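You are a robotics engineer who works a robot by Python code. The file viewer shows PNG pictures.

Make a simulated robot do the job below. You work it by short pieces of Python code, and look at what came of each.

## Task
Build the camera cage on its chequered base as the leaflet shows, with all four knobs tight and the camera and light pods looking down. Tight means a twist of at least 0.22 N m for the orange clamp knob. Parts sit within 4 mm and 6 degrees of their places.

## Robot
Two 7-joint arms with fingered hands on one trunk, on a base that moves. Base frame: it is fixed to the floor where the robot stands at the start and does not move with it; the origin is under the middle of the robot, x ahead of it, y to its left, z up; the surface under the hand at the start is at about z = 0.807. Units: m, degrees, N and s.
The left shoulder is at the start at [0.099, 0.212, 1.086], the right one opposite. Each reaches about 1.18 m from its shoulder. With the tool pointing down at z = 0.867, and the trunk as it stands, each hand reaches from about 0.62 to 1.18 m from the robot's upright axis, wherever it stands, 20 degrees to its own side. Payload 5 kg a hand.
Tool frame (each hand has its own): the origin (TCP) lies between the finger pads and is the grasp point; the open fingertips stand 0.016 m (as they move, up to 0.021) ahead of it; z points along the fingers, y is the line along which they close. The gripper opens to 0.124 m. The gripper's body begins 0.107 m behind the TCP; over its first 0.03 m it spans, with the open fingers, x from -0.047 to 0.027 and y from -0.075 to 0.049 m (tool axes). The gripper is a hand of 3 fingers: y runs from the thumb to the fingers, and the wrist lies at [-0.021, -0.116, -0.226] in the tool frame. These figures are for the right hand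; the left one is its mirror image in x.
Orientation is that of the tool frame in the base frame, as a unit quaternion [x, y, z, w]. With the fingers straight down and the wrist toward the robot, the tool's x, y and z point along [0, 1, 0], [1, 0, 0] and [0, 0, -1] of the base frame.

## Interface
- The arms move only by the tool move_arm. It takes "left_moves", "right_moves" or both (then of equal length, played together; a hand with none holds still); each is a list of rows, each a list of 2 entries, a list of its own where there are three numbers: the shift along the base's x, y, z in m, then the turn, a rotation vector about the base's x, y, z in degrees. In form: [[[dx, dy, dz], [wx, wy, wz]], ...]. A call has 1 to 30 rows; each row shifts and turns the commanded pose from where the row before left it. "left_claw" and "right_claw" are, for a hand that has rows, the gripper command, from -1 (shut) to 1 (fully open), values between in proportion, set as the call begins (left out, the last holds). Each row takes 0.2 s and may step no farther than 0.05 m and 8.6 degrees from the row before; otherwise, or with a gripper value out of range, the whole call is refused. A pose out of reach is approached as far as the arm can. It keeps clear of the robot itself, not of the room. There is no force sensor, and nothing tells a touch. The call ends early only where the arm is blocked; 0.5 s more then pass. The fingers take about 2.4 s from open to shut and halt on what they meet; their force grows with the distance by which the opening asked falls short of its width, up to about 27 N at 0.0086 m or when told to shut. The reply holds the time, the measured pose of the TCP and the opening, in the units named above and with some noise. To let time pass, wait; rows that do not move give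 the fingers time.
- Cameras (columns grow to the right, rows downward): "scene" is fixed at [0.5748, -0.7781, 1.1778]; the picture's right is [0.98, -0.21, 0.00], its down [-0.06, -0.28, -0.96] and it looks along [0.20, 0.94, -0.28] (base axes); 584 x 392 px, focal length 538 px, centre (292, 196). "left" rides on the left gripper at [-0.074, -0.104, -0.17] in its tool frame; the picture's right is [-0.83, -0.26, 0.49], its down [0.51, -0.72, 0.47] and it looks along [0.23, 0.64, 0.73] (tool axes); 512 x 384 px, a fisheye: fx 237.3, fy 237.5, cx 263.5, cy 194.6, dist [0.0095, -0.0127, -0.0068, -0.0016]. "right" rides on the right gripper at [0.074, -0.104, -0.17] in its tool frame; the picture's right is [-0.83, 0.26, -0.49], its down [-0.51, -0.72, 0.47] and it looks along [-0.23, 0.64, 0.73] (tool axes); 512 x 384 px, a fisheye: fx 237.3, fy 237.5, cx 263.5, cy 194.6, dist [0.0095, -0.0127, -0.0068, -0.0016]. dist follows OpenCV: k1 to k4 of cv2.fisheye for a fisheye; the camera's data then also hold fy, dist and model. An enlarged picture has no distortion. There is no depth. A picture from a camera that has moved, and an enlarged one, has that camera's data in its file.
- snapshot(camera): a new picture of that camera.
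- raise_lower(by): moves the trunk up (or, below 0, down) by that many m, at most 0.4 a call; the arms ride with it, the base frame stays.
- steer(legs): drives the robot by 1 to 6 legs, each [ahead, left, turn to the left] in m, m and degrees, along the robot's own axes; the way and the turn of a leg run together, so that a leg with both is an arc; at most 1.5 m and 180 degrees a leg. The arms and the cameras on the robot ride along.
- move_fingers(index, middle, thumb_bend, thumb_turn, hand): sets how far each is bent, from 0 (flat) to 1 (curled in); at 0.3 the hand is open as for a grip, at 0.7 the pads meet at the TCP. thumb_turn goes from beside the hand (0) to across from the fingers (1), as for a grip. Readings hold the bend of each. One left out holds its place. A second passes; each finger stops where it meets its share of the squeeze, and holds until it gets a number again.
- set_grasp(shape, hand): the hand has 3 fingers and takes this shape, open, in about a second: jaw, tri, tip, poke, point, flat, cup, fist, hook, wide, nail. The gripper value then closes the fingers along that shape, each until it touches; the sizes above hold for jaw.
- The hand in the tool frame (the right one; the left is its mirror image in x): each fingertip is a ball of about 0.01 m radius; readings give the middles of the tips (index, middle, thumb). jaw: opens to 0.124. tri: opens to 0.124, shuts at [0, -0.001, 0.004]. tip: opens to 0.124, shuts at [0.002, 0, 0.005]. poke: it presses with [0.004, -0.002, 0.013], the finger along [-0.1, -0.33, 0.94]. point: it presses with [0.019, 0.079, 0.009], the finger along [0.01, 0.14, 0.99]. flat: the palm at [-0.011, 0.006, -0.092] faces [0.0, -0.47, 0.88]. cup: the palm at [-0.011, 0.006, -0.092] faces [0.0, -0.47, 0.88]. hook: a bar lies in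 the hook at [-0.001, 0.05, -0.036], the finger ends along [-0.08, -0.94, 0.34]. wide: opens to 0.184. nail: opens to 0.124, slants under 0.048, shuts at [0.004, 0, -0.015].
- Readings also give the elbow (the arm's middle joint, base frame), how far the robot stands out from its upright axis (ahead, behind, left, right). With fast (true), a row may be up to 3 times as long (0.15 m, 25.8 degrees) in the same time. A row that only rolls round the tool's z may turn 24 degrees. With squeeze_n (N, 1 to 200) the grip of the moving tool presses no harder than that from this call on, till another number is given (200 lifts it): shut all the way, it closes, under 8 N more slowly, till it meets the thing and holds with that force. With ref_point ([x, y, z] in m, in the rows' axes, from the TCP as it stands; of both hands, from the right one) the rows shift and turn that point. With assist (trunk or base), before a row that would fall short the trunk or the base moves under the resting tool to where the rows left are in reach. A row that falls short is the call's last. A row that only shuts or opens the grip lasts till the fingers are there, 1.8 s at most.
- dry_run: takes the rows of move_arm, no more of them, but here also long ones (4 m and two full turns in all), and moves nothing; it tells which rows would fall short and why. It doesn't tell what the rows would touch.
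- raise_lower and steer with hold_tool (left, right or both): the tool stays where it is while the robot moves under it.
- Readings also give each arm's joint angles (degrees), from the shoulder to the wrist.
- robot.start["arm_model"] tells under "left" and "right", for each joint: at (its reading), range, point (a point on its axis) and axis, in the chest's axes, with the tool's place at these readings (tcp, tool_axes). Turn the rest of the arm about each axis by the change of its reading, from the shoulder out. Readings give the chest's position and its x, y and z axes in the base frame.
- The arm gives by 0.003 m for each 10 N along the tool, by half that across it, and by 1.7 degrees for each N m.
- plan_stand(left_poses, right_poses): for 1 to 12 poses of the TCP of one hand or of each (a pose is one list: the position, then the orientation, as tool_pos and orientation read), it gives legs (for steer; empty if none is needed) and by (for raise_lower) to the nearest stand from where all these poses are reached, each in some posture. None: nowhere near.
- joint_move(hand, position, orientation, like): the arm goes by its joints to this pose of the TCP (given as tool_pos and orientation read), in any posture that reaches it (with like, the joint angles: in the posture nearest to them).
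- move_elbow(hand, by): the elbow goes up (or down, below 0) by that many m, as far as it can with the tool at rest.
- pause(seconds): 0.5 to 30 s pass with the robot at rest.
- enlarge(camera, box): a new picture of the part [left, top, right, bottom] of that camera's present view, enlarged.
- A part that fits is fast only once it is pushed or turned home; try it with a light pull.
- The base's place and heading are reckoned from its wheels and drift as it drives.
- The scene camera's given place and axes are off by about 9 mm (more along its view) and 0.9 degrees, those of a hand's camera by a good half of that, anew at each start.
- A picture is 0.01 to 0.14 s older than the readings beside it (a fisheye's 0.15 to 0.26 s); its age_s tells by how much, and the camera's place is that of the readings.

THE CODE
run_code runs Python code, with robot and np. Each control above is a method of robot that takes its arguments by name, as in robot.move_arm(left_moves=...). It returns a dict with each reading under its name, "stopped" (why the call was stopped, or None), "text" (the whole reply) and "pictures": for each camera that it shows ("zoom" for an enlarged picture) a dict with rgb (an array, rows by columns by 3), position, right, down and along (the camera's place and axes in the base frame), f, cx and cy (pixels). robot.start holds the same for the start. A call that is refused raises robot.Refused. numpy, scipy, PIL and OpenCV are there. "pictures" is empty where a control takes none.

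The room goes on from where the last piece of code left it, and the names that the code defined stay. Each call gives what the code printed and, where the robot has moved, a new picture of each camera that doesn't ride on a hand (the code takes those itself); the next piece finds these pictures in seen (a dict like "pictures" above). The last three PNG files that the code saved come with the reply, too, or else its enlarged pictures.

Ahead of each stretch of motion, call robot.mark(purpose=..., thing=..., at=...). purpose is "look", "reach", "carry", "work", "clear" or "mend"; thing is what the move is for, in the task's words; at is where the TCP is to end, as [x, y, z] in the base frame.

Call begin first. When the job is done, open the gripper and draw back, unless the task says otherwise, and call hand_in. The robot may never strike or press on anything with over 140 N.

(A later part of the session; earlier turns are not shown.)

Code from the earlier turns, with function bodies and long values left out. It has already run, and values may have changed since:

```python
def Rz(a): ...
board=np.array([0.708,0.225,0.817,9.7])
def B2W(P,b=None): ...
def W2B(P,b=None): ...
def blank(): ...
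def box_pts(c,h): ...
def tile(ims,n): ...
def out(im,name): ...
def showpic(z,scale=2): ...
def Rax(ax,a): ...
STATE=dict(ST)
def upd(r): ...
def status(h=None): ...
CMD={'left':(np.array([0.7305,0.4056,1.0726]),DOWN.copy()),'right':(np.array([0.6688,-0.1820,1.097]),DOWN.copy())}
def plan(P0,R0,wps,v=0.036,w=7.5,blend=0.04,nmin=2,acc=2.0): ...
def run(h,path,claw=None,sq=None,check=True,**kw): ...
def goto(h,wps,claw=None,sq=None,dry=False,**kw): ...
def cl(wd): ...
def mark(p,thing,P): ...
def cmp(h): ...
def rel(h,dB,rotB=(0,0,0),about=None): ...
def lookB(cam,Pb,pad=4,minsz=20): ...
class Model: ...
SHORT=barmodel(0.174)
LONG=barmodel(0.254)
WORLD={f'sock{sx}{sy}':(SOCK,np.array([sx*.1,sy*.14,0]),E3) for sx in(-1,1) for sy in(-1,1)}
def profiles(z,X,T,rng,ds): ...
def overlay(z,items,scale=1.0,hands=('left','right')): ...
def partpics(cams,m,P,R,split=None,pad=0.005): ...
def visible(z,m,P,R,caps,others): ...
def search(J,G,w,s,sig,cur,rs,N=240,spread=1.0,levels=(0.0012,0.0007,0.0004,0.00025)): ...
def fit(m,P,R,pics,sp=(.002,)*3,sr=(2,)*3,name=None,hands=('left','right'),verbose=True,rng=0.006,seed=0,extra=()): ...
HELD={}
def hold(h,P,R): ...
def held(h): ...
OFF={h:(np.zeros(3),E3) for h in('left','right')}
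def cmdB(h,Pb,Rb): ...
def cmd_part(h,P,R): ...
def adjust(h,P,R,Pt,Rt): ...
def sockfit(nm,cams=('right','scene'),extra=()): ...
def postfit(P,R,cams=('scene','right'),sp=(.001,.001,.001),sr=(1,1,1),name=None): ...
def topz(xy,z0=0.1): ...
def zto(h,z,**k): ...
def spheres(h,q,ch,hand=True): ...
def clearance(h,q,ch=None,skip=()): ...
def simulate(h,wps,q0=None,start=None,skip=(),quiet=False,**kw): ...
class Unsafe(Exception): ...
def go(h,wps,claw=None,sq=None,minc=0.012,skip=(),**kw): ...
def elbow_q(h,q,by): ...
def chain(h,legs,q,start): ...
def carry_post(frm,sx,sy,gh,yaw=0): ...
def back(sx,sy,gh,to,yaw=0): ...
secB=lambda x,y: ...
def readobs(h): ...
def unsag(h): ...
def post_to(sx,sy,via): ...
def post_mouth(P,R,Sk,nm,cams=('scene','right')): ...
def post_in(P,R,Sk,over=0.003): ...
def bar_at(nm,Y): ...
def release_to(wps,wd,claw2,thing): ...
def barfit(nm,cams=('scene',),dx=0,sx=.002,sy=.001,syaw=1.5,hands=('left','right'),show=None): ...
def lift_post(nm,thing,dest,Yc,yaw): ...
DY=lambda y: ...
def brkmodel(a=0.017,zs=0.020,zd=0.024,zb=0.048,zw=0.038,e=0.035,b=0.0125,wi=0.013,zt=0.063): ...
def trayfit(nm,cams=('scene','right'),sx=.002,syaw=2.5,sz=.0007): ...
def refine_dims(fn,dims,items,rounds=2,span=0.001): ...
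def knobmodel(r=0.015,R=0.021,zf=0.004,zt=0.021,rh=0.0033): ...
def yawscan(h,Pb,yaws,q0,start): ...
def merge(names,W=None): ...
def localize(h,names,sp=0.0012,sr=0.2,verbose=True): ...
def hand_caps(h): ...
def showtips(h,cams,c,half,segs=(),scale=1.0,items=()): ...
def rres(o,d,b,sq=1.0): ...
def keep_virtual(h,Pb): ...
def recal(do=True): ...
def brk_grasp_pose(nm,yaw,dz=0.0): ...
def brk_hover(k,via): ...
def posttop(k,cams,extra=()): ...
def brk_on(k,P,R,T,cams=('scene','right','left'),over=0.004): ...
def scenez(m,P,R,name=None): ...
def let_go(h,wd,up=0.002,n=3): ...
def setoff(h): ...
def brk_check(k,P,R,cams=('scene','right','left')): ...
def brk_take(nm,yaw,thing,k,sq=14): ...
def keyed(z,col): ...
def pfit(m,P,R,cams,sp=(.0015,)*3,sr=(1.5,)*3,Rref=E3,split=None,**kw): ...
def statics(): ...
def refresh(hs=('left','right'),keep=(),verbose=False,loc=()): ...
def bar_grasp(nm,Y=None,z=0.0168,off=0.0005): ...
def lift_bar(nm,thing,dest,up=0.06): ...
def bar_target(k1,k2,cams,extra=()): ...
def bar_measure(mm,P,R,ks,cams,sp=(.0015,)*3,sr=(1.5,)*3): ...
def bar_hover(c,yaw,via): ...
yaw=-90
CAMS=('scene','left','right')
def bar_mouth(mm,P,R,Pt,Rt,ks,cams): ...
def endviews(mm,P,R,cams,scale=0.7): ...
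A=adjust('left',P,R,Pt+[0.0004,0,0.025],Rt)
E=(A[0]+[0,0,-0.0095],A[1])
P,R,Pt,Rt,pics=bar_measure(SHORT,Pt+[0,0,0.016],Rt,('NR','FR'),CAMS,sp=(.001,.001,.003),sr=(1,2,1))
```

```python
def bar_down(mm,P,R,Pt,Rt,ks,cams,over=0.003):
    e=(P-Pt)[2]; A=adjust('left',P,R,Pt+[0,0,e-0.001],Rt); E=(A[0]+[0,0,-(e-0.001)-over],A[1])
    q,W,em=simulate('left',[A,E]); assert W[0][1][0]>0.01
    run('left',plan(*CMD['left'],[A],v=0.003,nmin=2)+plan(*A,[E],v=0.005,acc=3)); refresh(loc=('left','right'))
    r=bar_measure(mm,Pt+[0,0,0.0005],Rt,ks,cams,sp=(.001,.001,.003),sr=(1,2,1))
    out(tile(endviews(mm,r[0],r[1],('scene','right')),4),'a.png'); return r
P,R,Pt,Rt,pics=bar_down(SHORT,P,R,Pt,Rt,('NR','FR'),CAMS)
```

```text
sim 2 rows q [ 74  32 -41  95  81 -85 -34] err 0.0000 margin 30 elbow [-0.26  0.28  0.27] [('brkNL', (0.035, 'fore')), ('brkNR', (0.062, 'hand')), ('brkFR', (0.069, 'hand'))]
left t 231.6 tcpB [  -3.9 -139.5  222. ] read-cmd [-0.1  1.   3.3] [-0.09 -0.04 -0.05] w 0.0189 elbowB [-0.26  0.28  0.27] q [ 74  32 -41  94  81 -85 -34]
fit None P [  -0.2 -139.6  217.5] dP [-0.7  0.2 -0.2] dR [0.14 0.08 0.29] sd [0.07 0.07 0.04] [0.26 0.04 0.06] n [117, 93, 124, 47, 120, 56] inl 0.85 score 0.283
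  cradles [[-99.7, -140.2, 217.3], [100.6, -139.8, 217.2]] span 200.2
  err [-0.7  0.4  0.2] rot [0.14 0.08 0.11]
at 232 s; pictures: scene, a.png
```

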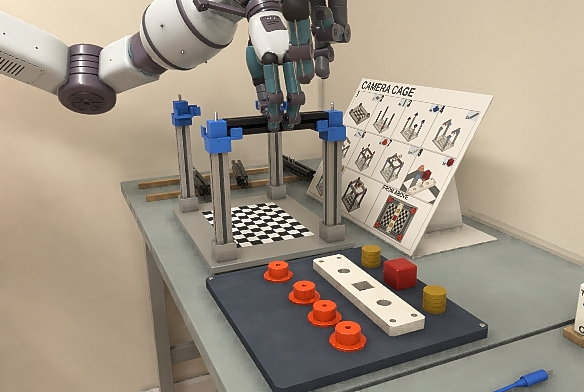

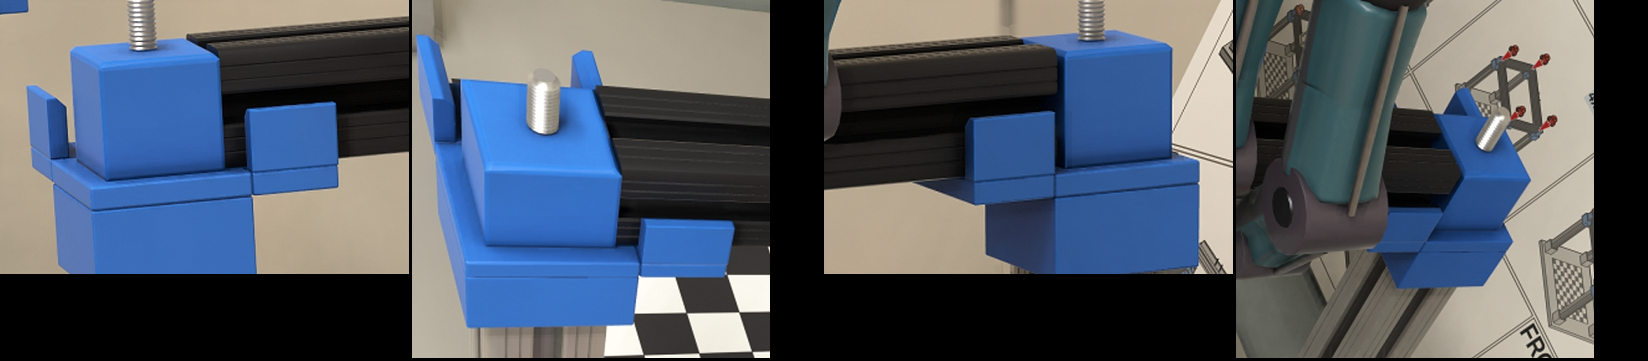

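```python
mark('clear','first short bar',B2W([0,-0.14,0.29])); let_go('left',0.044)
WORLD['barR']=(SHORT,np.array([0,-0.14,0.2173]),Rz(-90))
go('left',[rel('left',[0,0,0.06]),cmdB('left',[0.02,0.06,0.31],DY(-60))])
g=bar_grasp('s2'); gB=W2B(g[0]); w=[cmdB('left',[0.06,0.27,0.28],DY(-25)),(g[0]+[0,0,0.12],g[1]),(g[0]+[0,0,0.03],g[1])]
def pick_by(h,w,cands,after=()):
    for by in cands:
        q=elbow_q(h,STATE[h+'_joint angles'],by); q2,W,em=simulate(h,w,q0=q,quiet=True); D=dict(W)
        if D.get('wall',(1,))[0]>0.06: break
    print('by',by,W[:3]); return by,q2
by,q2=pick_by('left',w,(0,-0.03,-0.05,-0.065,-0.08,-0.1))
mark('reach','second short bar',g[0])
if by: r=upd(robot.move_elbow(hand='left',by=by)); status('left')
go('left',w,claw=cl(0.040)); refresh(verbose=True,loc=('left',)); cmp('left'); barfit('s2',('scene','left'),show='a.png')
pfit(*WORLD['barR'],('scene','right'),Rref=Rz(-90),name='barR',sp=(.001,)*3,sr=(1,.5,.5));
```

```text
left t 233.2 tcpB [  -3.2 -140.1  222. ] read-cmd [0.6 0.4 1.3] [ 0.13 -0.17  0.06] w 0.0306 elbowB [-0.26  0.28  0.27] q [ 74  32 -41  95  80 -85 -34]
 sim 9 rows q [ 72  51 -30 102  80 -85 -15] err 0.0000 margin 27 elbow [-0.32  0.41  0.32] [('brkNL', (0.043, 'fore')), ('wall', (0.059, 'elbow')), ('barR', (0.07, 'hand'))]
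left t 235.7 tcpB [ 20.8  59.7 309.6] read-cmd [ 1.5 -0.8  0.3] [-0.12 -0.41 -0.46] w 0.0435 elbowB [-0.32  0.41  0.32] q [ 72  51 -30 102  80 -85 -15]
by -0.08 [('wall', (0.066, 'elbow')), ('s2', (0.087, 'hand')), ('brkNL', (0.114, 'fore'))]
left tcpB [ 21.3  59.3 309.8] w 0.0435 elbowB [-0.308  0.334  0.242] q [65.0, 37.3, -12.6, 101.9, 68.4, -99.6, -18.6]
t 237.0 stopped None chest [0.0332, -0.0006, 1.3152] xyh [-0.0026, -0.0003, -0.0] out [0.792, 0.26, 0.586, 0.651]
 sim 15 rows q [ 37  39   8  87  43 -73 -11] err 0.0000 margin 16 elbow [-0.46  0.38  0.15] [('wall', (0.063, 'elbow')), ('s2', (0.087, 'hand')), ('brkNL', (0.115, 'fore'))]
left t 240.5 tcpB [ 77.7 351.1  49.2] read-cmd [-0.1 -0.3  3.1] [ 0.22 -0.27 -0.12] w 0.0406 elbowB [-0.46  0.41  0.17] q [ 37  44   4  87  46 -70  -7]
left board n 17 rms mrad 0.038 d-CAL mm [1.05 1.13 0.95] deg [-0.005  0.082 -0.057]
right board n 34 rms mrad 0.096 d-CAL mm [-2.34 -1.41 -0.5 ] deg [-0.005 -0.161  0.061]
fit cam left P [-39.5 299.7 220.4] dP [-0.3  0.   0.1] dR [ 0.1  -0.02  0.01] sd [0.54 0.54 0.46] [0.11 0.1  0.14] n [135, 171, 211] inl 0.78 score 0.285
left true tcpB [ 78.  351.1  48.8] true-cmd [ 0.3 -0.2  2.7] [ 0.08 -0.29 -0.14]
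fit s2 P [ 78.4 353.6  11.7] dP [-0.1 -0.4 -0.5] dR [ 0.   -0.    0.06] sd [0.07 0.11 0.11] [0.04 0.09 0.05] n [228, 182] inl 0.79 score 0.303
  yaw -11.49
fit barR P [  -0.6 -139.5  217.6] dP [-0.6  0.5  0.3] dR [ 0.04  0.05 -0.02] sd [0.15 0.11 0.06] [0.29 0.06 0.11] n [269, 265] inl 0.86 score 0.297
  rot err [ 0.04  0.05 -0.02]
at 241 s; pictures: scene, a.png
```

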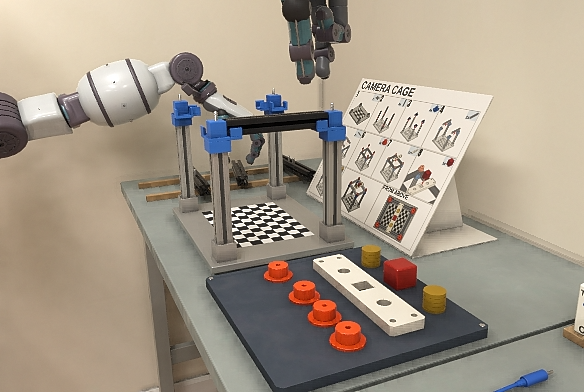

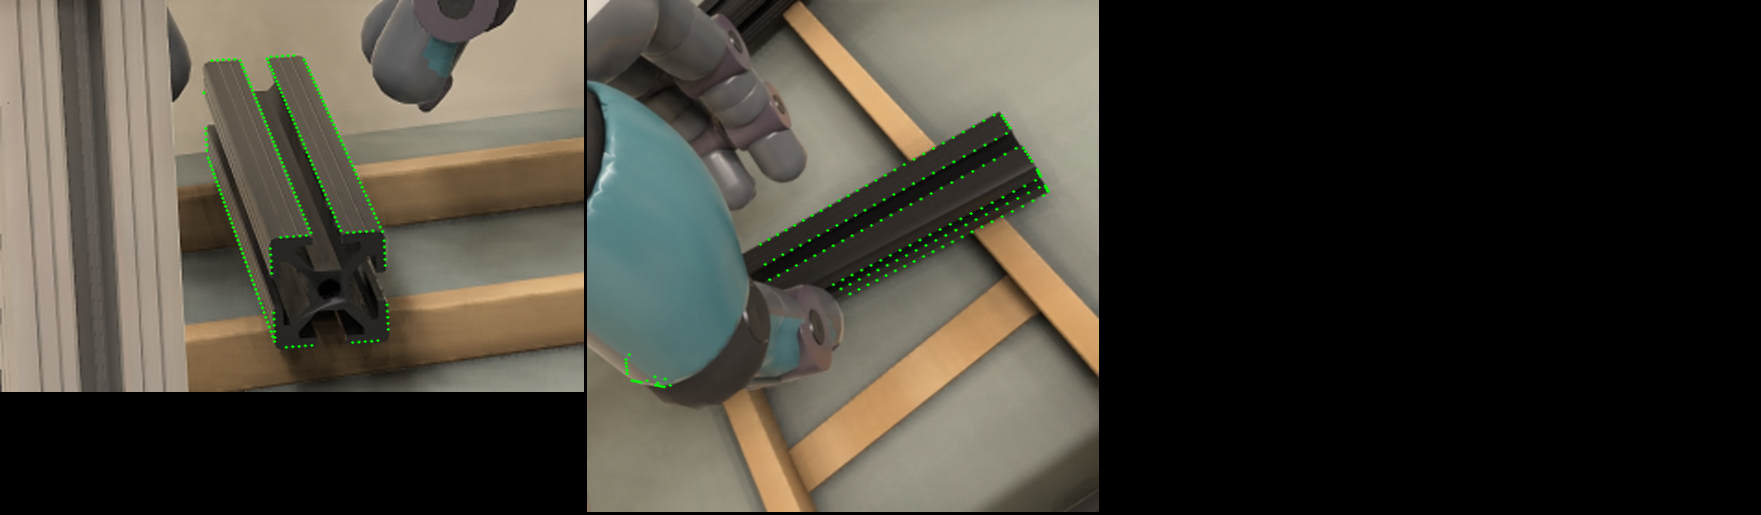

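```python
go('left',[bar_grasp('s2')],claw=cl(0.034),v=0.01,skip=('s2',))
P,R=lift_bar('s2','second short bar',[0,0.14,0.222])
w=[cmdB('left',[0.07,0.305,0.16],DY(-13)),cmdB('left',[0.055,0.29,0.285],DY(-25)),cmd_part('left',np.r_[0,0.14,0.285],Rz(-90)),cmd_part('left',np.r_[0,0.14,0.248],Rz(-90))]
simulate('left',w)
```

```text
sim 5 rows q [ 36  42   3  84  45 -67  -8] err 0.0000 margin 45 elbow [-0.47  0.4   0.16] [('wall', (0.066, 'elbow')), ('table', (0.092, 'hand')), ('L1', (0.111, 'hand'))]
left t 242.4 tcpB [ 79.  349.2  15.8] read-cmd [ 0.9 -1.6  1.7] [-0.18  0.09 -0.  ] w 0.0346 elbowB [-0.47  0.4   0.16] q [ 36  42   3  84  46 -68  -8]
left t 243.5 tcpB [ 78.7 349.4  15.4] read-cmd [ 0.6 -1.3  1.3] [-0.18  0.09 -0.  ] w 0.0218 elbowB [-0.47  0.4   0.16] q [ 36  42   3  84  46 -68  -8]
[[-0.0085, 0.0199, 0.0047], [0.0157, 0.0202, 0.0053], [0.0007, -0.0198, 0.0031]]
left t 244.8 tcpB [ 78.7 349.4  74.7] read-cmd [ 0.6 -1.3  0.6] [-0.18  0.09 -0.  ] w 0.0201 elbowB [-0.46  0.41  0.18] q [ 38  44   4  88  46 -73  -6]
left true tcpB [ 79.  350.9  75.7] true-cmd [0.9 0.1 1.6] [ 0.05  0.08 -0.01]
fit None P [ 79.2 354.3  70.6] dP [ 0.7  0.7 -1.6] dR [-0.27  0.41 -0.23] sd [0.07 0.08 0.12] [0.09 0.28 0.05] n [141, 57, 187] inl 0.94 score 0.369
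[ -0.3108   0.3804 -11.7208]
[ 0.0034 -0.0005  0.0051] [[-0.0088, 0.019, 0.0048], [0.0149, 0.0201, 0.0047], [0.0007, -0.0198, 0.0031]]
 sim 18 rows q [  61   46  -14   94   88 -102  -52] err 0.0000 margin 12 elbow [-0.35  0.39  0.26] [('wall', (0.038, 'elbow')), ('brkNL', (0.089, 'hand')), ('brkFL', (0.094, 'hand'))]
at 245 s; pictures: scene, a.png
```

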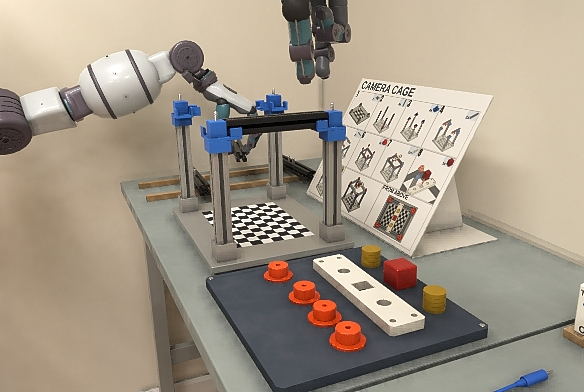

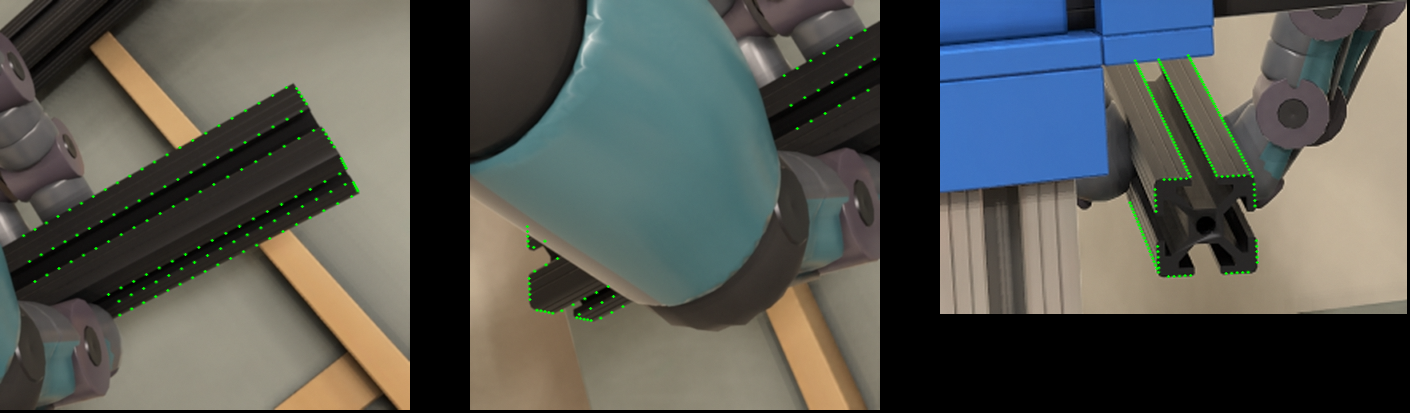

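```python
w=[cmdB('left',[0.06,0.285,0.13],DY(-18)),cmdB('left',[0.04,0.26,0.21],DY(-35)),cmdB('left',[0.03,0.24,0.285],DY(-50)),cmd_part('left',np.r_[0,0.14,0.285],Rz(-90)),cmd_part('left',np.r_[0,0.14,0.248],Rz(-90))]
def held_clear(h,mm,wps,**kw):
    pts=mm.p[::7]; worst=(9,'')
    for Pc,Rc in plan(*CMD[h],wps,**kw):
        Pt=W2B(Pc+OFF[h][0]); Rt=Rz(board[3]).T@OFF[h][1]@Rc; X=pts@(Rt@HELD[h][1]).T+Pt+Rt@HELD[h][0]
        for k,(m,P,R) in WORLD.items():
            for c,hh in m.boxes+[(np.r_[c[0],(c[2]+c[3])/2],np.r_[c[1],c[1],(c[3]-c[2])/2]) for c in m.cyls]:
                d=np.linalg.norm(np.maximum(np.abs((X-P)@R-c)-hh,0),axis=1).min()
                if d<worst[0]: worst=(round(d,4),k,np.round(Pt,2))
    print(' held clear',worst); return worst[0]
assert held_clear('left',SHORT,w[:-1])>0.015
go('left',w); refresh(verbose=True,loc=('left','right')); P,R=held('left')
P,R,Pt,Rt,pics=bar_measure(SHORT,P,R,('NL','FL'),CAMS)
P,R,Pt,Rt,pics=bar_mouth(SHORT,P,R,Pt,Rt,('NL','FL'),CAMS)
out(tile(endviews(SHORT,P,R,('scene','right')),4),'a.png')
```

```text
held clear (np.float64(0.0333), 'brkNL', array([-0.  ,  0.14,  0.29]))
 sim 15 rows q [  61   46  -15   94   88 -101  -52] err 0.0000 margin 13 elbow [-0.35  0.39  0.26] [('wall', (0.039, 'elbow')), ('brkFL', (0.077, 'hand')), ('brkNL', (0.089, 'hand'))]
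left t 248.7 tcpB [ -4.5 137.7 252.9] read-cmd [-0.3 -1.7  1.4] [0.13 0.08 0.06] w 0.0201 elbowB [-0.35  0.41  0.28] q [ 64  50 -20  94  92 -98 -51]
left board n 25 rms mrad 0.09 d-CAL mm [ 1.2   0.55 -0.41] deg [-0.017 -0.007 -0.004]
right board n 34 rms mrad 0.096 d-CAL mm [-2.48 -1.33 -0.88] deg [-0.01  -0.171  0.069]
fit None P [ -2.4 138.6 246.7] dP [-0.6  0.1  0.2] dR [ 0.19 -0.08  0.46] sd [0.07 0.06 0.04] [0.21 0.03 0.06] n [111, 82, 142, 59, 143, 102] inl 0.79 score 0.326
  cradles [[-99.6, 140.1, 216.9], [100.4, 139.6, 216.9]] span 200.0
  err [-2.8 -1.2 29.8] rot [ 0.2  -0.07  0.71]
 sim 3 rows q [ 64  49 -20  93  92 -98 -53] err 0.0000 margin 17 elbow [-0.35  0.41  0.28] [('wall', (0.057, 'elbow')), ('brkNL', (0.087, 'hand')), ('brkFL', (0.089, 'hand'))]
left t 249.9 tcpB [ -1.4 139.6 248. ] read-cmd [ 0.1 -1.1  0.8] [ 0.32 -0.11  0.2 ] w 0.0201 elbowB [-0.35  0.41  0.28] q [ 64  49 -20  93  92 -98 -52]
fit None P [  0.5 139.8 243.3] dP [ 0.1 -0.   0.9] dR [-0.19 -0.22  0.07] sd [0.06 0.06 0.04] [0.22 0.04 0.06] n [111, 83, 140, 58, 143, 103] inl 0.79 score 0.300
  cradles [[-99.7, 139.8, 217.0], [100.1, 139.4, 216.9]] span 199.8
  err [ 0.3  0.2 26.3] rot [-0.19 -0.22  0.05]
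at 250 s; pictures: scene, a.png
```

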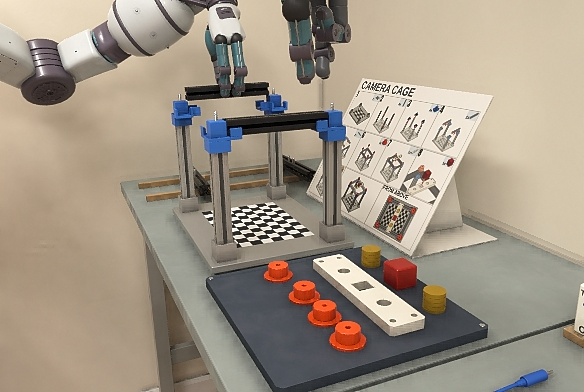

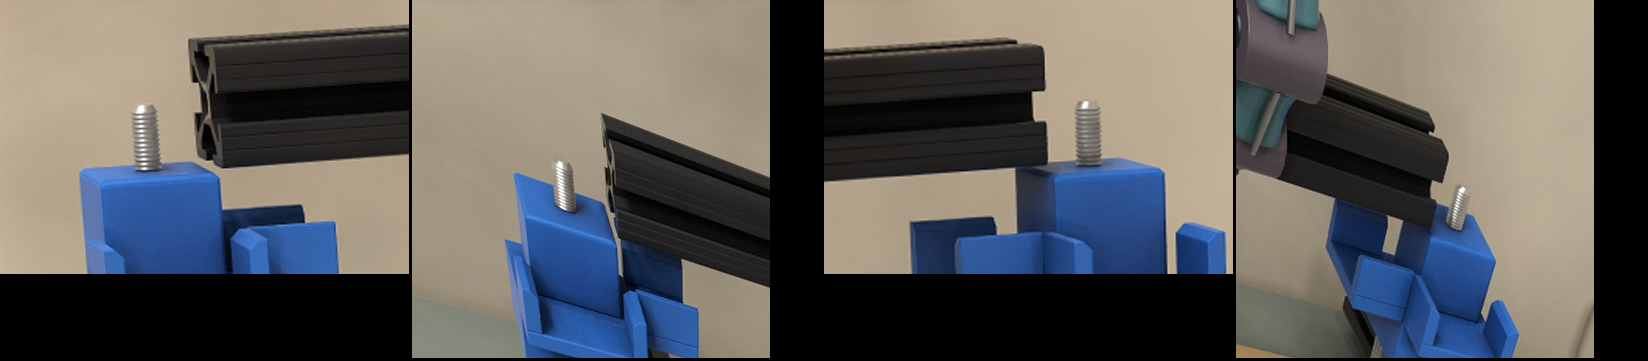

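```python
P,R,Pt,Rt,pics=bar_down(SHORT,P,R,Pt,Rt,('NL','FL'),CAMS)
```

```text
sim 3 rows q [ 61  49 -20  92  91 -96 -54] err 0.0000 margin 18 elbow [-0.36  0.41  0.27] [('wall', (0.059, 'elbow')), ('brkNL', (0.063, 'hand')), ('brkFL', (0.066, 'hand'))]
left t 252.6 tcpB [ -1.7 138.4 227.6] read-cmd [ 0.1 -2.   9.7] [-0.02 -0.78 -0.33] w 0.0201 elbowB [-0.35  0.41  0.28] q [ 62  49 -20  93  91 -96 -54]
fit None P [ -0.6 140.6 224. ] dP [-0.8  1.   6.5] dR [ 0.33 -4.44  2.11] sd [0.07 0.06 0.04] [0.23 0.04 0.06] n [118, 104, 131, 67, 117, 99] inl 0.79 score 0.265
  cradles [[-100.9, 138.1, 217.0], [100.0, 140.7, 217.1]] span 200.9
  err [-0.2  1.2  6.9] rot [ 0.36 -4.44  1.24]
at 253 s; pictures: scene, a.png
```

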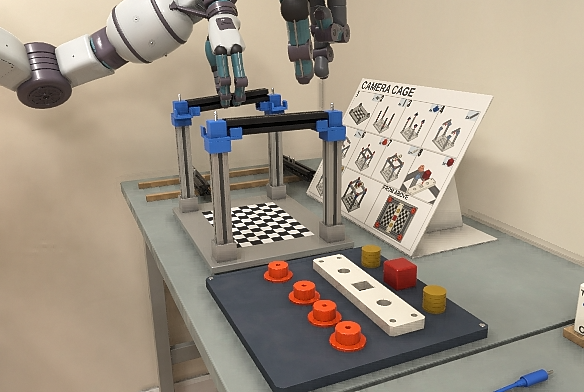

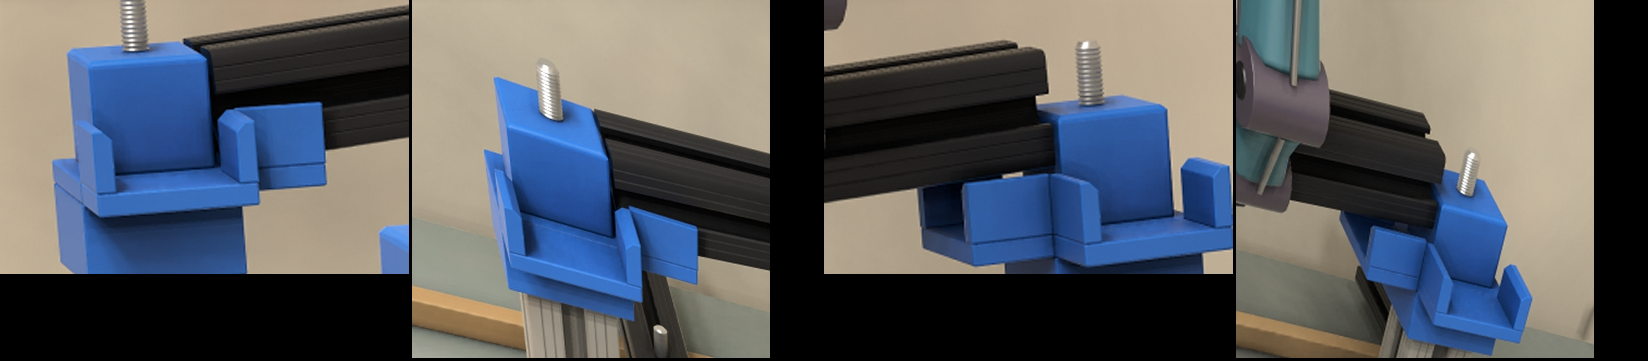

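```python
mark('mend','second short bar',CMD['left'][0])
goto('left',[rel('left',[0,0,0.0125])],v=0.005); refresh(loc=('left','right')); print(STATE['left_fingertips'],STATE['left_grip_width'])
P,R,Pt,Rt,pics=bar_measure(SHORT,P+[0,0,0.002],Rax('y',1.5)@R,('NL','FL'),CAMS,sp=(.001,.001,.003),sr=(1,2,1.5))
for s in(-1,1): print(np.round((P+R@[0,s*0.087,0]-Pt-Rt@[0,s*0.087,0])*1000,1))
out(tile(endviews(SHORT,P,R,('scene','left')),4),'a.png')
```

```text
left t 254.3 tcpB [ -1.1 140.7 232.9] read-cmd [0.7 0.3 2.5] [ 0.13 -0.33 -0.33] w 0.0195 elbowB [-0.35  0.41  0.28] q [ 62  49 -20  93  91 -97 -54]
[[-0.0088, 0.019, 0.0048], [0.0149, 0.0188, 0.0033], [-0.0007, -0.0201, 0.0034]] 0.0195
fit None P [  0.5 140.8 227.4] dP [1.1 0.2 1.4] dR [ 0.29  0.33 -0.79] sd [0.07 0.06 0.04] [0.22 0.03 0.06] n [129, 105, 137, 63, 126, 100] inl 0.81 score 0.287
  cradles [[-99.9, 139.4, 217.1], [100.7, 139.6, 217.0]] span 200.7
  err [ 0.1  1.4 10.4] rot [ 0.64 -2.62  1.14]
[ 0.2 -0.3  6.4]
[-0.   3.1 14.3]
at 255 s; pictures: scene, a.png
```

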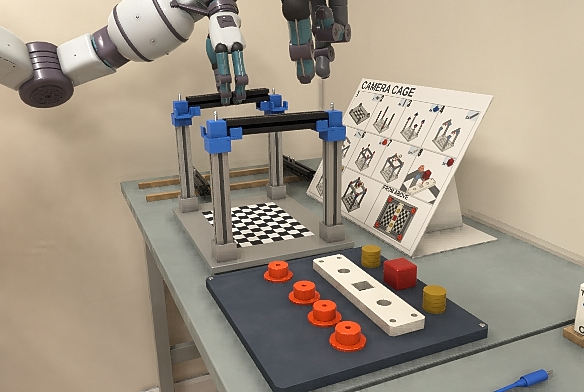

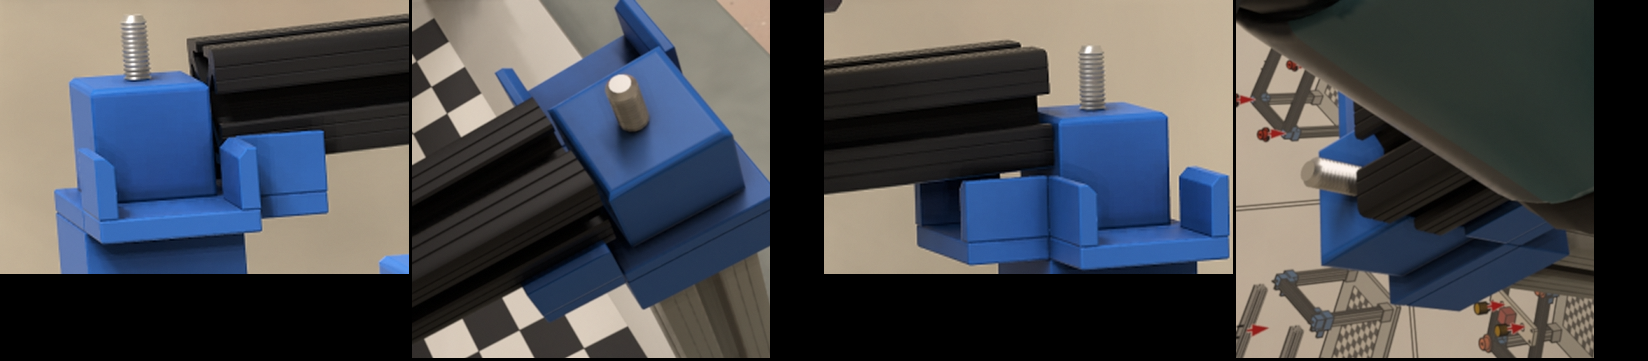

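```python
hold('left',P,R)
A=adjust('left',P,R,Pt+[0,0,0.018],Rax('y',-1.0)@Rt); A=(A[0]+[0,0,0.0015],A[1])
goto('left',[rel('left',[0,0,0.004]),A],v=0.004,w=1,blend=0.002); refresh(loc=('left','right'))
P,R,Pt,Rt,pics=bar_measure(SHORT,Pt+[0,0,0.018],Rt,('NL','FL'),CAMS,sp=(.001,.001,.002),sr=(1,1.5,1.5))
def ends(mm,P,R,Pt,Rt):
    L=mm.p[:,1].max(); E=[P+R@[0,s*L,0]-Pt-Rt@[0,s*L,0] for s in(-1,1)]; print('  ends',np.round(np.array(E)*1000,1).tolist()); return np.array(E)
ends(SHORT,P,R,Pt,Rt); blank()
```

```text
left t 256.0 tcpB [ -1.3 138.8 239.9] read-cmd [ 0.5 -0.3  0.3] [-0.02 -0.39 -0.1 ] w 0.0201 elbowB [-0.35  0.41  0.28] q [ 64  49 -21  91  93 -99 -54]
fit None P [  1.1 139.6 235.9] dP [0.7 0.1 0.8] dR [-0.67 -0.31 -1.01] sd [0.06 0.06 0.04] [0.22 0.03 0.06] n [105, 87, 140, 59, 143, 107] inl 0.80 score 0.317
  cradles [[-100.0, 139.8, 217.0], [100.4, 139.8, 216.9]] span 200.5
  err [ 0.9 -0.2 19. ] rot [-0.67 -0.31 -0.97]
  ends [[0.9, 1.2, 18.5], [0.9, -1.7, 19.4]]
at 257 s; pictures: scene
```

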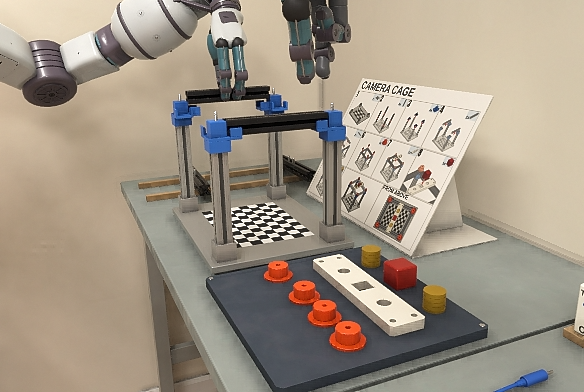

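```python
A=adjust('left',P,R,Pt+[0.0003,0,0.017],Rz(-0.45)@Rt); E=(A[0]+[0,0,-0.008],A[1])
run('left',plan(*CMD['left'],[A],v=0.003,nmin=2)+plan(*A,[E],v=0.003)); refresh(loc=('left','right'))
P,R,Pt,Rt,pics=bar_measure(SHORT,Pt+[0,0,0.009],Rt,('NL','FL'),CAMS,sp=(.001,.001,.002),sr=(1,1.5,1.5)); E_=ends(SHORT,P,R,Pt,Rt)
if E_[:,2].max()<0.0115:
    goto('left',[rel('left',[0,0,-(P-Pt)[2]-0.003])],v=0.004); refresh(loc=('left','right'))
    P,R,Pt,Rt,pics=bar_measure(SHORT,Pt+[0,0,0.0005],Rt,('NL','FL'),CAMS,sp=(.001,.001,.002),sr=(1,1.5,1.5)); E_=ends(SHORT,P,R,Pt,Rt)
out(tile(endviews(SHORT,P,R,('scene','right')),4),'a.png')
```

```text
left t 258.2 tcpB [ -1.3 139.3 229.7] read-cmd [ 1.  -0.1  0.1] [ 0.05 -0.3   0.05] w 0.0201 elbowB [-0.35  0.41  0.28] q [ 63  49 -21  91  92 -98 -54]
fit None P [  0.3 139.1 226.1] dP [ 0.2 -0.7  0.1] dR [ 0.2  -0.02 -0.44] sd [0.07 0.06 0.04] [0.22 0.04 0.06] n [92, 77, 135, 60, 126, 98] inl 0.80 score 0.304
  cradles [[-100.1, 139.6, 217.1], [100.1, 138.9, 217.0]] span 200.2
  err [ 0.3 -0.1  9. ] rot [ 0.2  -0.02 -0.25]
  ends [[0.3, 0.2, 9.0], [0.3, -0.5, 9.0]]
left t 259.9 tcpB [ -2.1 138.3 221.7] read-cmd [ 0.2 -1.1  4.1] [-0.08 -0.4  -0.06] w 0.0203 elbowB [-0.35  0.41  0.27] q [ 62  49 -21  91  92 -98 -54]
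fit None P [  0.5 139.5 217.3] dP [ 0.5  0.3 -0.2] dR [-0.23  0.07 -0.12] sd [0.06 0.07 0.04] [0.24 0.04 0.07] n [82, 66, 130, 52, 119, 87] inl 0.81 score 0.306
  cradles [[-100.1, 139.6, 217.0], [99.9, 139.3, 217.1]] span 200.0
  err [0.6 0.  0.3] rot [-0.23  0.07 -0.22]
  ends [[0.6, 0.4, 0.4], [0.6, -0.3, 0.2]]
at 260 s; pictures: scene, a.png
```

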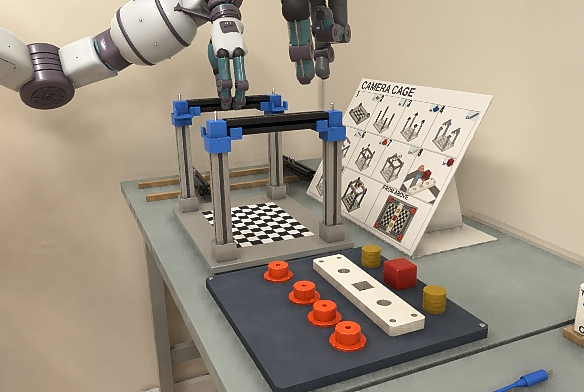

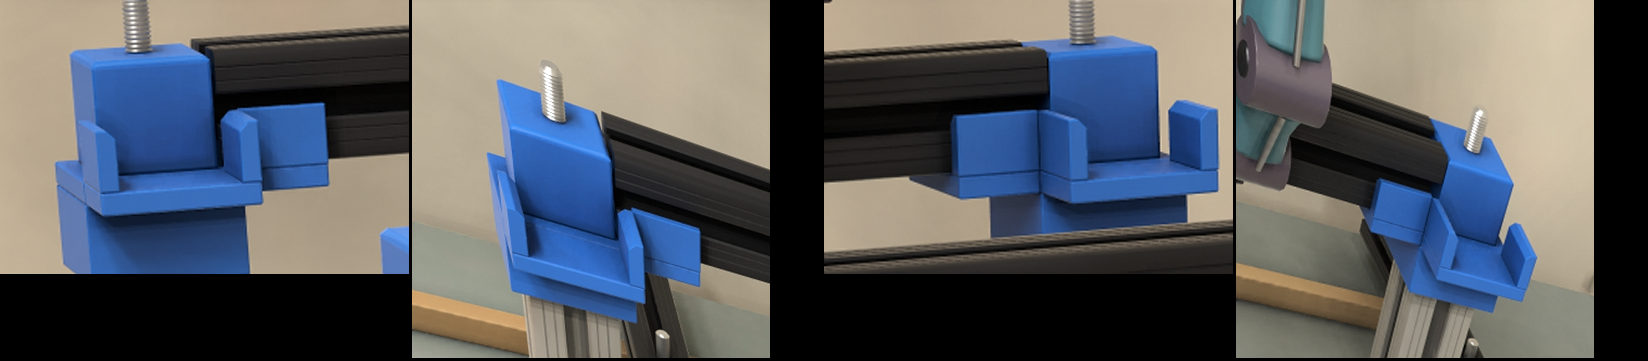

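```python
mark('clear','second short bar',B2W([0,0.14,0.29])); let_go('left',0.044)
WORLD['barL']=(SHORT,np.array([0,0.1397,0.2173]),Rz(-90))
go('left',[rel('left',[0,0,0.055]),cmdB('left',[0.07,0.17,0.285],DY(-50))])
g=bar_grasp('L2'); w=[cmdB('left',[0.18,0.31,0.22],DY(-10)),(g[0]+[0,0,0.10],g[1]),(g[0]+[0,0,0.04],g[1])]
def pick_by(h,w,cands,need=0.075):
    for by in cands:
        q=elbow_q(h,STATE[h+'_joint angles'],by); q2,W,em=simulate(h,w,q0=q,quiet=True); D=dict(W)
        if D.get('wall',(1,))[0]>need: break
    print('by',by,W[:3]); return by,q2
by,q2=pick_by('left',w,(0,-0.03,-0.05,-0.065,-0.08,-0.1))
mark('reach','first long bar',g[0])
if by: r=upd(robot.move_elbow(hand='left',by=by)); status('left')
go('left',w,claw=cl(0.040)); refresh(verbose=True,loc=('left',)); cmp('left'); barfit('L2',('scene','left'),show='a.png')
pfit(*WORLD['barL'],('scene','right'),Rref=Rz(-90),name='barL',sp=(.001,)*3,sr=(1,.5,.5));
```

```text
left t 261.4 tcpB [ -1.8 139.2 219.6] read-cmd [ 0.5 -0.1 -0. ] [ 0.16 -0.31 -0.06] w 0.0323 elbowB [-0.35  0.41  0.27] q [ 62  49 -21  91  92 -98 -54]
 sim 9 rows q [ 65  49 -17  93  73 -89 -20] err 0.0000 margin 15 elbow [-0.34  0.41  0.29] [('wall', (0.058, 'elbow')), ('barL', (0.068, 'hand')), ('brkFL', (0.076, 'hand'))]
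left t 263.8 tcpB [ 70.9 170.5 286.1] read-cmd [ 0.5 -0.8  1.7] [ 0.13 -0.02  0.17] w 0.0433 elbowB [-0.35  0.42  0.3 ] q [ 66  51 -19  93  75 -87 -20]
by -0.05 [('brkFL', (0.096, 'hand')), ('L2', (0.097, 'hand')), ('wall', (0.103, 'elbow'))]
left tcpB [ 70.9 170.6 286.1] w 0.0433 elbowB [-0.332  0.37   0.252] q [62.7, 42.0, -7.6, 93.0, 66.1, -95.9, -22.9]
t 264.9 stopped None chest [0.0335, 0.0003, 1.3127] xyh [-0.0026, -0.0003, -0.0] out [0.828, 0.26, 0.623, 0.651]
 sim 12 rows q [ 61  36  -5  60  32 -66  -3] err 0.0000 margin 20 elbow [-0.32  0.33  0.22] [('brkFL', (0.096, 'hand')), ('L2', (0.097, 'hand')), ('wall', (0.099, 'elbow'))]
left t 267.7 tcpB [226.9 355.7  57.2] read-cmd [ 0.9 -0.7  1. ] [ 0.03  0.08 -0.15] w 0.0408 elbowB [-0.33  0.34  0.23] q [ 62  37  -9  59  35 -65  -1]
left board: only 0
left no board: readings used
right board n 34 rms mrad 0.093 d-CAL mm [-2.1 -1.5 -1. ] deg [ 0.075 -0.175  0.109]
left true tcpB [226.7 355.7  57.3] true-cmd [ 0.8 -0.6  1.1] [-0.01 -0.19 -0.09]
fit L2 P [225.5 356.9  11.7] dP [ 0.6 -1.2 -0.5] dR [ 0.02  0.   -0.05] sd [0.12 0.14 0.09] [0.04 0.1  0.07] n [305, 306] inl 0.62 score 0.221
  yaw 1.33
fit barL P [  0.6 139.7 217.1] dP [ 0.6  0.  -0.2] dR [-1.38  0.09 -0.16] sd [0.13 0.24 0.09] [0.3  0.07 0.19] n [186, 278] inl 0.83 score 0.296
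  rot err [-1.38  0.09 -0.16]
at 268 s; pictures: scene, a.png
```

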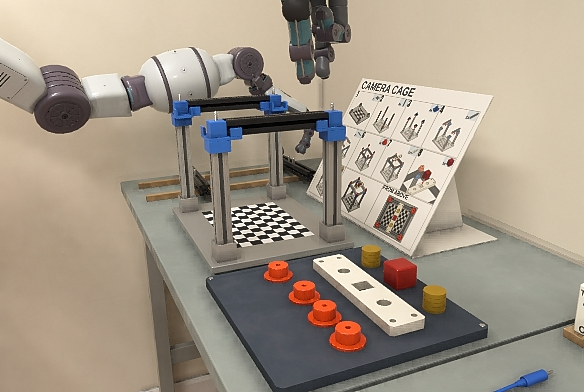

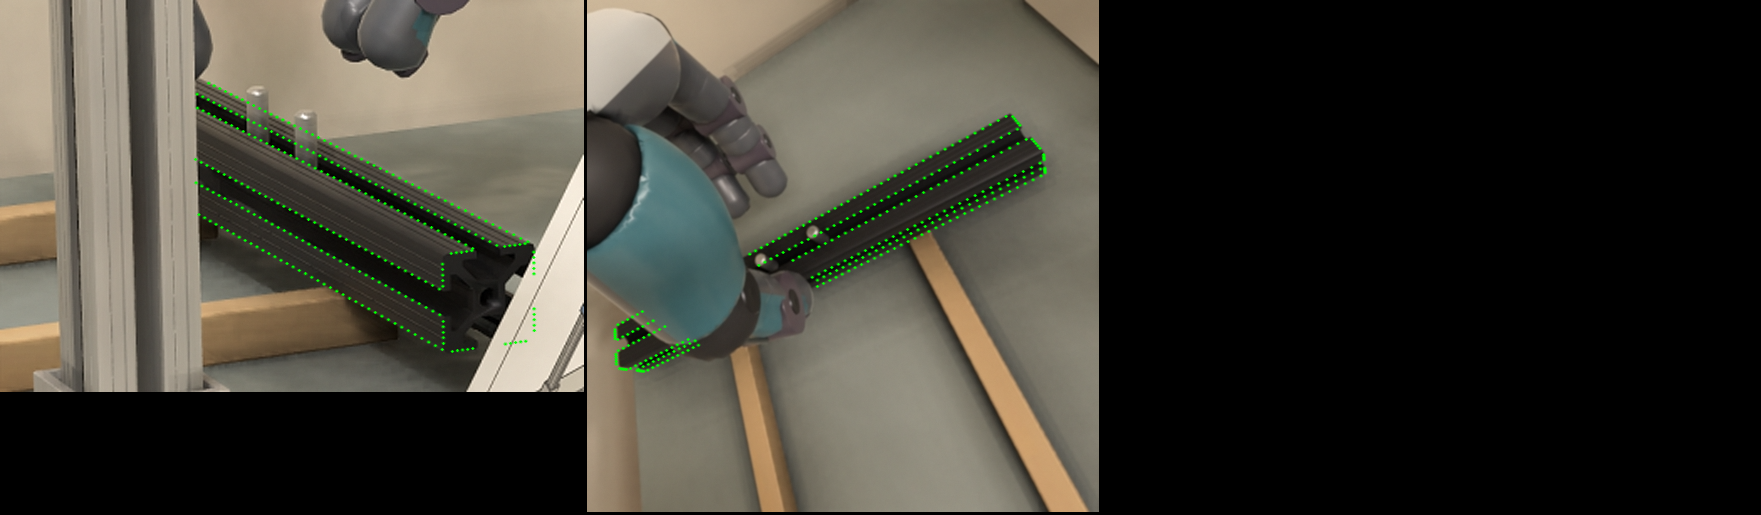

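```python
go('left',[bar_grasp('L2')],claw=cl(0.034),v=0.012,skip=('L2',))
P,R=lift_bar('L2','first long bar',[0.1,0,0.222])
w=[cmdB('left',[0.17,0.345,0.20],DY(1)),cmdB('left',[0.14,0.33,0.29],DY(0)),cmd_part('left',np.r_[0.1,0.06,0.29],Rz(0)),cmd_part('left',np.r_[0.1,0,0.275],Rz(0)),cmd_part('left',np.r_[0.1,0,0.248],Rz(0))]
print(held_clear('left',LONG,w[:-1])); q,W,em=simulate('left',w); simulate('left',[cmd_part('left',np.r_[0.1,0,0.214],Rz(0))],q0=q,start=w[-1]);
```

```text
sim 5 rows q [ 60  36  -9  57  35 -61  -2] err 0.0000 margin 51 elbow [-0.33  0.33  0.21] [('table', (0.093, 'hand')), ('brkFL', (0.096, 'hand')), ('postFL', (0.101, 'hand'))]
left t 269.5 tcpB [224.7 354.7  16.6] read-cmd [-0.7  0.2  0.9] [ 0.02  0.14 -0.2 ] w 0.0347 elbowB [-0.33  0.33  0.22] q [ 60  36  -9  57  35 -61  -2]
left t 270.6 tcpB [224.8 354.5  16.5] read-cmd [-0.5 -0.   0.8] [ 0.02  0.14 -0.2 ] w 0.0229 elbowB [-0.33  0.33  0.22] q [ 60  36  -9  57  35 -61  -2]
[[-0.0094, 0.0193, 0.0053], [0.0159, 0.019, 0.0048], [-0.0009, -0.0212, 0.0031]]
left t 271.8 tcpB [225.5 354.2  77.4] read-cmd [ 0.1 -0.3  1.7] [ 0.1   0.21 -0.2 ] w 0.0202 elbowB [-0.33  0.34  0.23] q [ 62  38  -8  61  35 -67   0]
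left no board: readings used
left true tcpB [225.9 353.8  77.6] true-cmd [ 0.5 -0.7  2. ] [ 0.01  0.04 -0.16]
fit None P [224.6 356.4  71.6] dP [-0.9 -0.4 -0.6] dR [-0.54 -0.57  0.98] sd [0.07 0.11 0.08] [0.05 0.3  0.04] n [205, 121, 257] inl 0.78 score 0.309
[-0.5431 -0.5651  2.3157]
[ 0.0026 -0.0012  0.0061] [[-0.0094, 0.0193, 0.0053], [0.015, 0.0195, 0.0047], [-0.0009, -0.0212, 0.0031]]
 held clear (np.float64(0.0239), 'brkFR', array([ 0.1 , -0.  ,  0.28]))
0.0239
 sim 18 rows q [  67   29  -26  101   26 -100   34] err 0.0000 margin 13 elbow [-0.28  0.26  0.22] [('brkNL', (0.03, 'fore')), ('barL', (0.057, 'fore')), ('postNL', (0.068, 'fore'))]
 sim 3 rows q [ 64  28 -25 100  24 -97  34] err 0.0000 margin 15 elbow [-0.3   0.26  0.21] [('brkNL', (0.013, 'fore')), ('barL', (0.036, 'fore')), ('postNL', (0.052, 'fore'))]
at 272 s; pictures: scene, a.png
```

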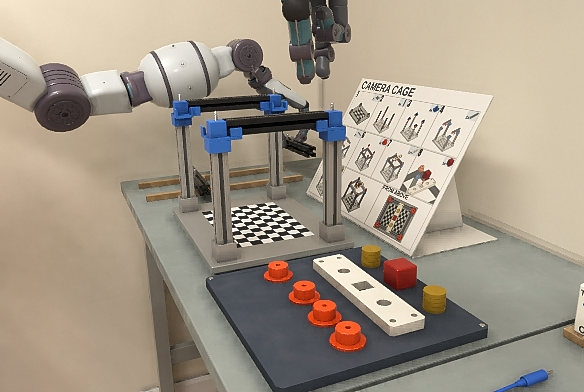

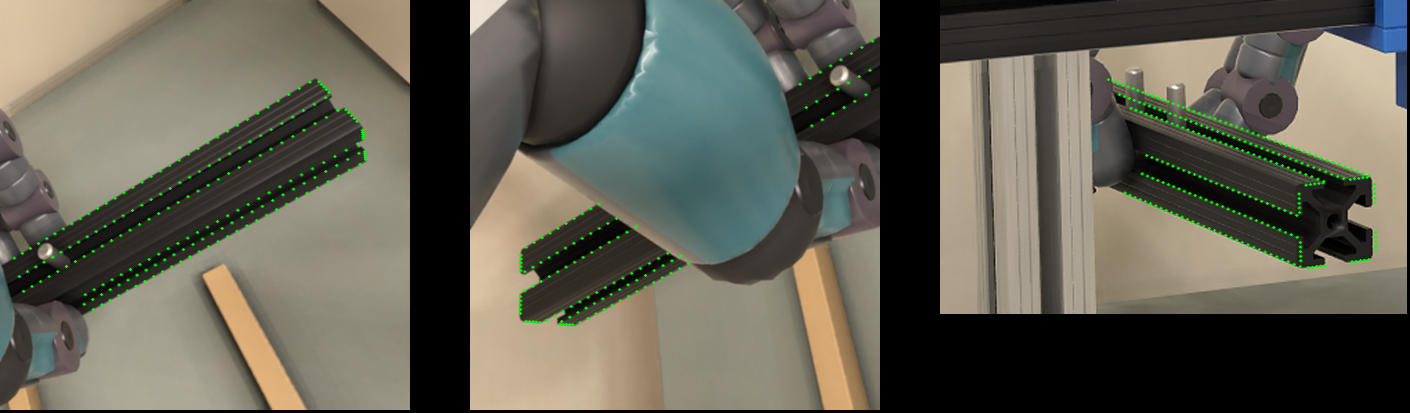

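```python
go('left',w); q,W,em=simulate('left',[rel('left',[0,0,-0.035])])
if W[0][1][0]<0.02: r=upd(robot.move_elbow(hand='left',by=0.035)); status('left'); simulate('left',[rel('left',[0,0,-0.035])])
refresh(verbose=True,loc=('left','right')); P,R=held('left'); KS=('FR','FL')
P,R,Pt,Rt,pics=bar_measure(LONG,P,R,KS,CAMS); ends(LONG,P,R,Pt,Rt)
out(tile([overlay(z,[(LONG,P,R)],0.7) for z in pics],5),'b.png')
P,R,Pt,Rt,pics=bar_mouth(LONG,P,R,Pt,Rt,KS,CAMS); ends(LONG,P,R,Pt,Rt)
out(tile(endviews(LONG,P,R,('left','right')),4),'a.png')
```

```text
sim 18 rows q [  67   29  -26  101   26 -100   34] err 0.0000 margin 13 elbow [-0.28  0.26  0.22] [('brkNL', (0.03, 'fore')), ('barL', (0.057, 'fore')), ('postNL', (0.068, 'fore'))]
left t 276.3 tcpB [100.2  -2.7 254.2] read-cmd [-0.5 -0.7  2.2] [-0.15  0.2  -0.08] w 0.0198 elbowB [-0.29  0.24  0.21] q [  66   26  -23  101   23 -102   31]
 sim 3 rows q [ 63  26 -23 100  21 -98  31] err 0.0000 margin 14 elbow [-0.3   0.24  0.19] [('brkNL', (0.009, 'fore')), ('barL', (0.031, 'fore')), ('postNL', (0.046, 'fore'))]
left tcpB [100.4  -2.6 254.6] w 0.0198 elbowB [-0.278  0.288  0.25 ] q [70.2, 32.9, -31.4, 100.7, 30.4, -97.9, 38.5]
t 277.3 stopped None chest [0.034, -0.0004, 1.3148] xyh [-0.0026, -0.0003, -0.0] out [0.876, 0.26, 0.551, 0.651]
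 sim 3 rows q [ 67  33 -31 100  29 -95  39] err 0.0000 margin 18 elbow [-0.29  0.29  0.23] [('brkNL', (0.026, 'fore')), ('barL', (0.046, 'fore')), ('postNL', (0.068, 'fore'))]
left board n 56 rms mrad 0.064 d-CAL mm [-1.61  1.13  0.39] deg [ 0.033  0.115 -0.035]
right board n 34 rms mrad 0.096 d-CAL mm [-1.28 -1.11  0.61] deg [ 0.021 -0.188  0.046]
fit None P [ 98.6   1.9 248.2] dP [-0.1  0.6  0.3] dR [0.23 1.08 0.07] sd [0.05 0.09 0.05] [0.03 0.22 0.03] n [240, 204, 123, 242, 114] inl 0.73 score 0.309
  cradles [[100.2, -139.7, 217.1], [100.5, 139.9, 216.8]] span 279.6
  err [-1.7  1.8 31.2] rot [0.33 1.15 0.28]
  ends [[-1.1, 1.8, 30.5], [-2.3, 1.8, 31.9]]
 sim 3 rows q [ 69  33 -31 101  29 -96  38] err 0.0000 margin 18 elbow [-0.28  0.29  0.24] [('brkNL', (0.042, 'fore')), ('barL', (0.065, 'fore')), ('postNL', (0.084, 'fore'))]
left t 278.7 tcpB [102.1  -4.  248.7] read-cmd [-0.2 -0.2  2.3] [-0.17  0.33  0.19] w 0.0198 elbowB [-0.28  0.29  0.24] q [ 69  33 -31 101  30 -96  39]
fit None P [100.8   0.1 242.4] dP [ 0.5 -0.1 -0.1] dR [-0.16  0.1   0.31] sd [0.05 0.08 0.05] [0.03 0.2  0.03] n [239, 204, 122, 241, 108] inl 0.79 score 0.309
  cradles [[100.2, -139.7, 217.1], [100.5, 140.0, 216.9]] span 279.7
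  err [ 0.5 -0.1 25.4] rot [-0.16  0.1   0.32]
  ends [[1.2, -0.1, 25.8], [-0.2, -0.1, 25.0]]
at 279 s; pictures: scene, a.png
```

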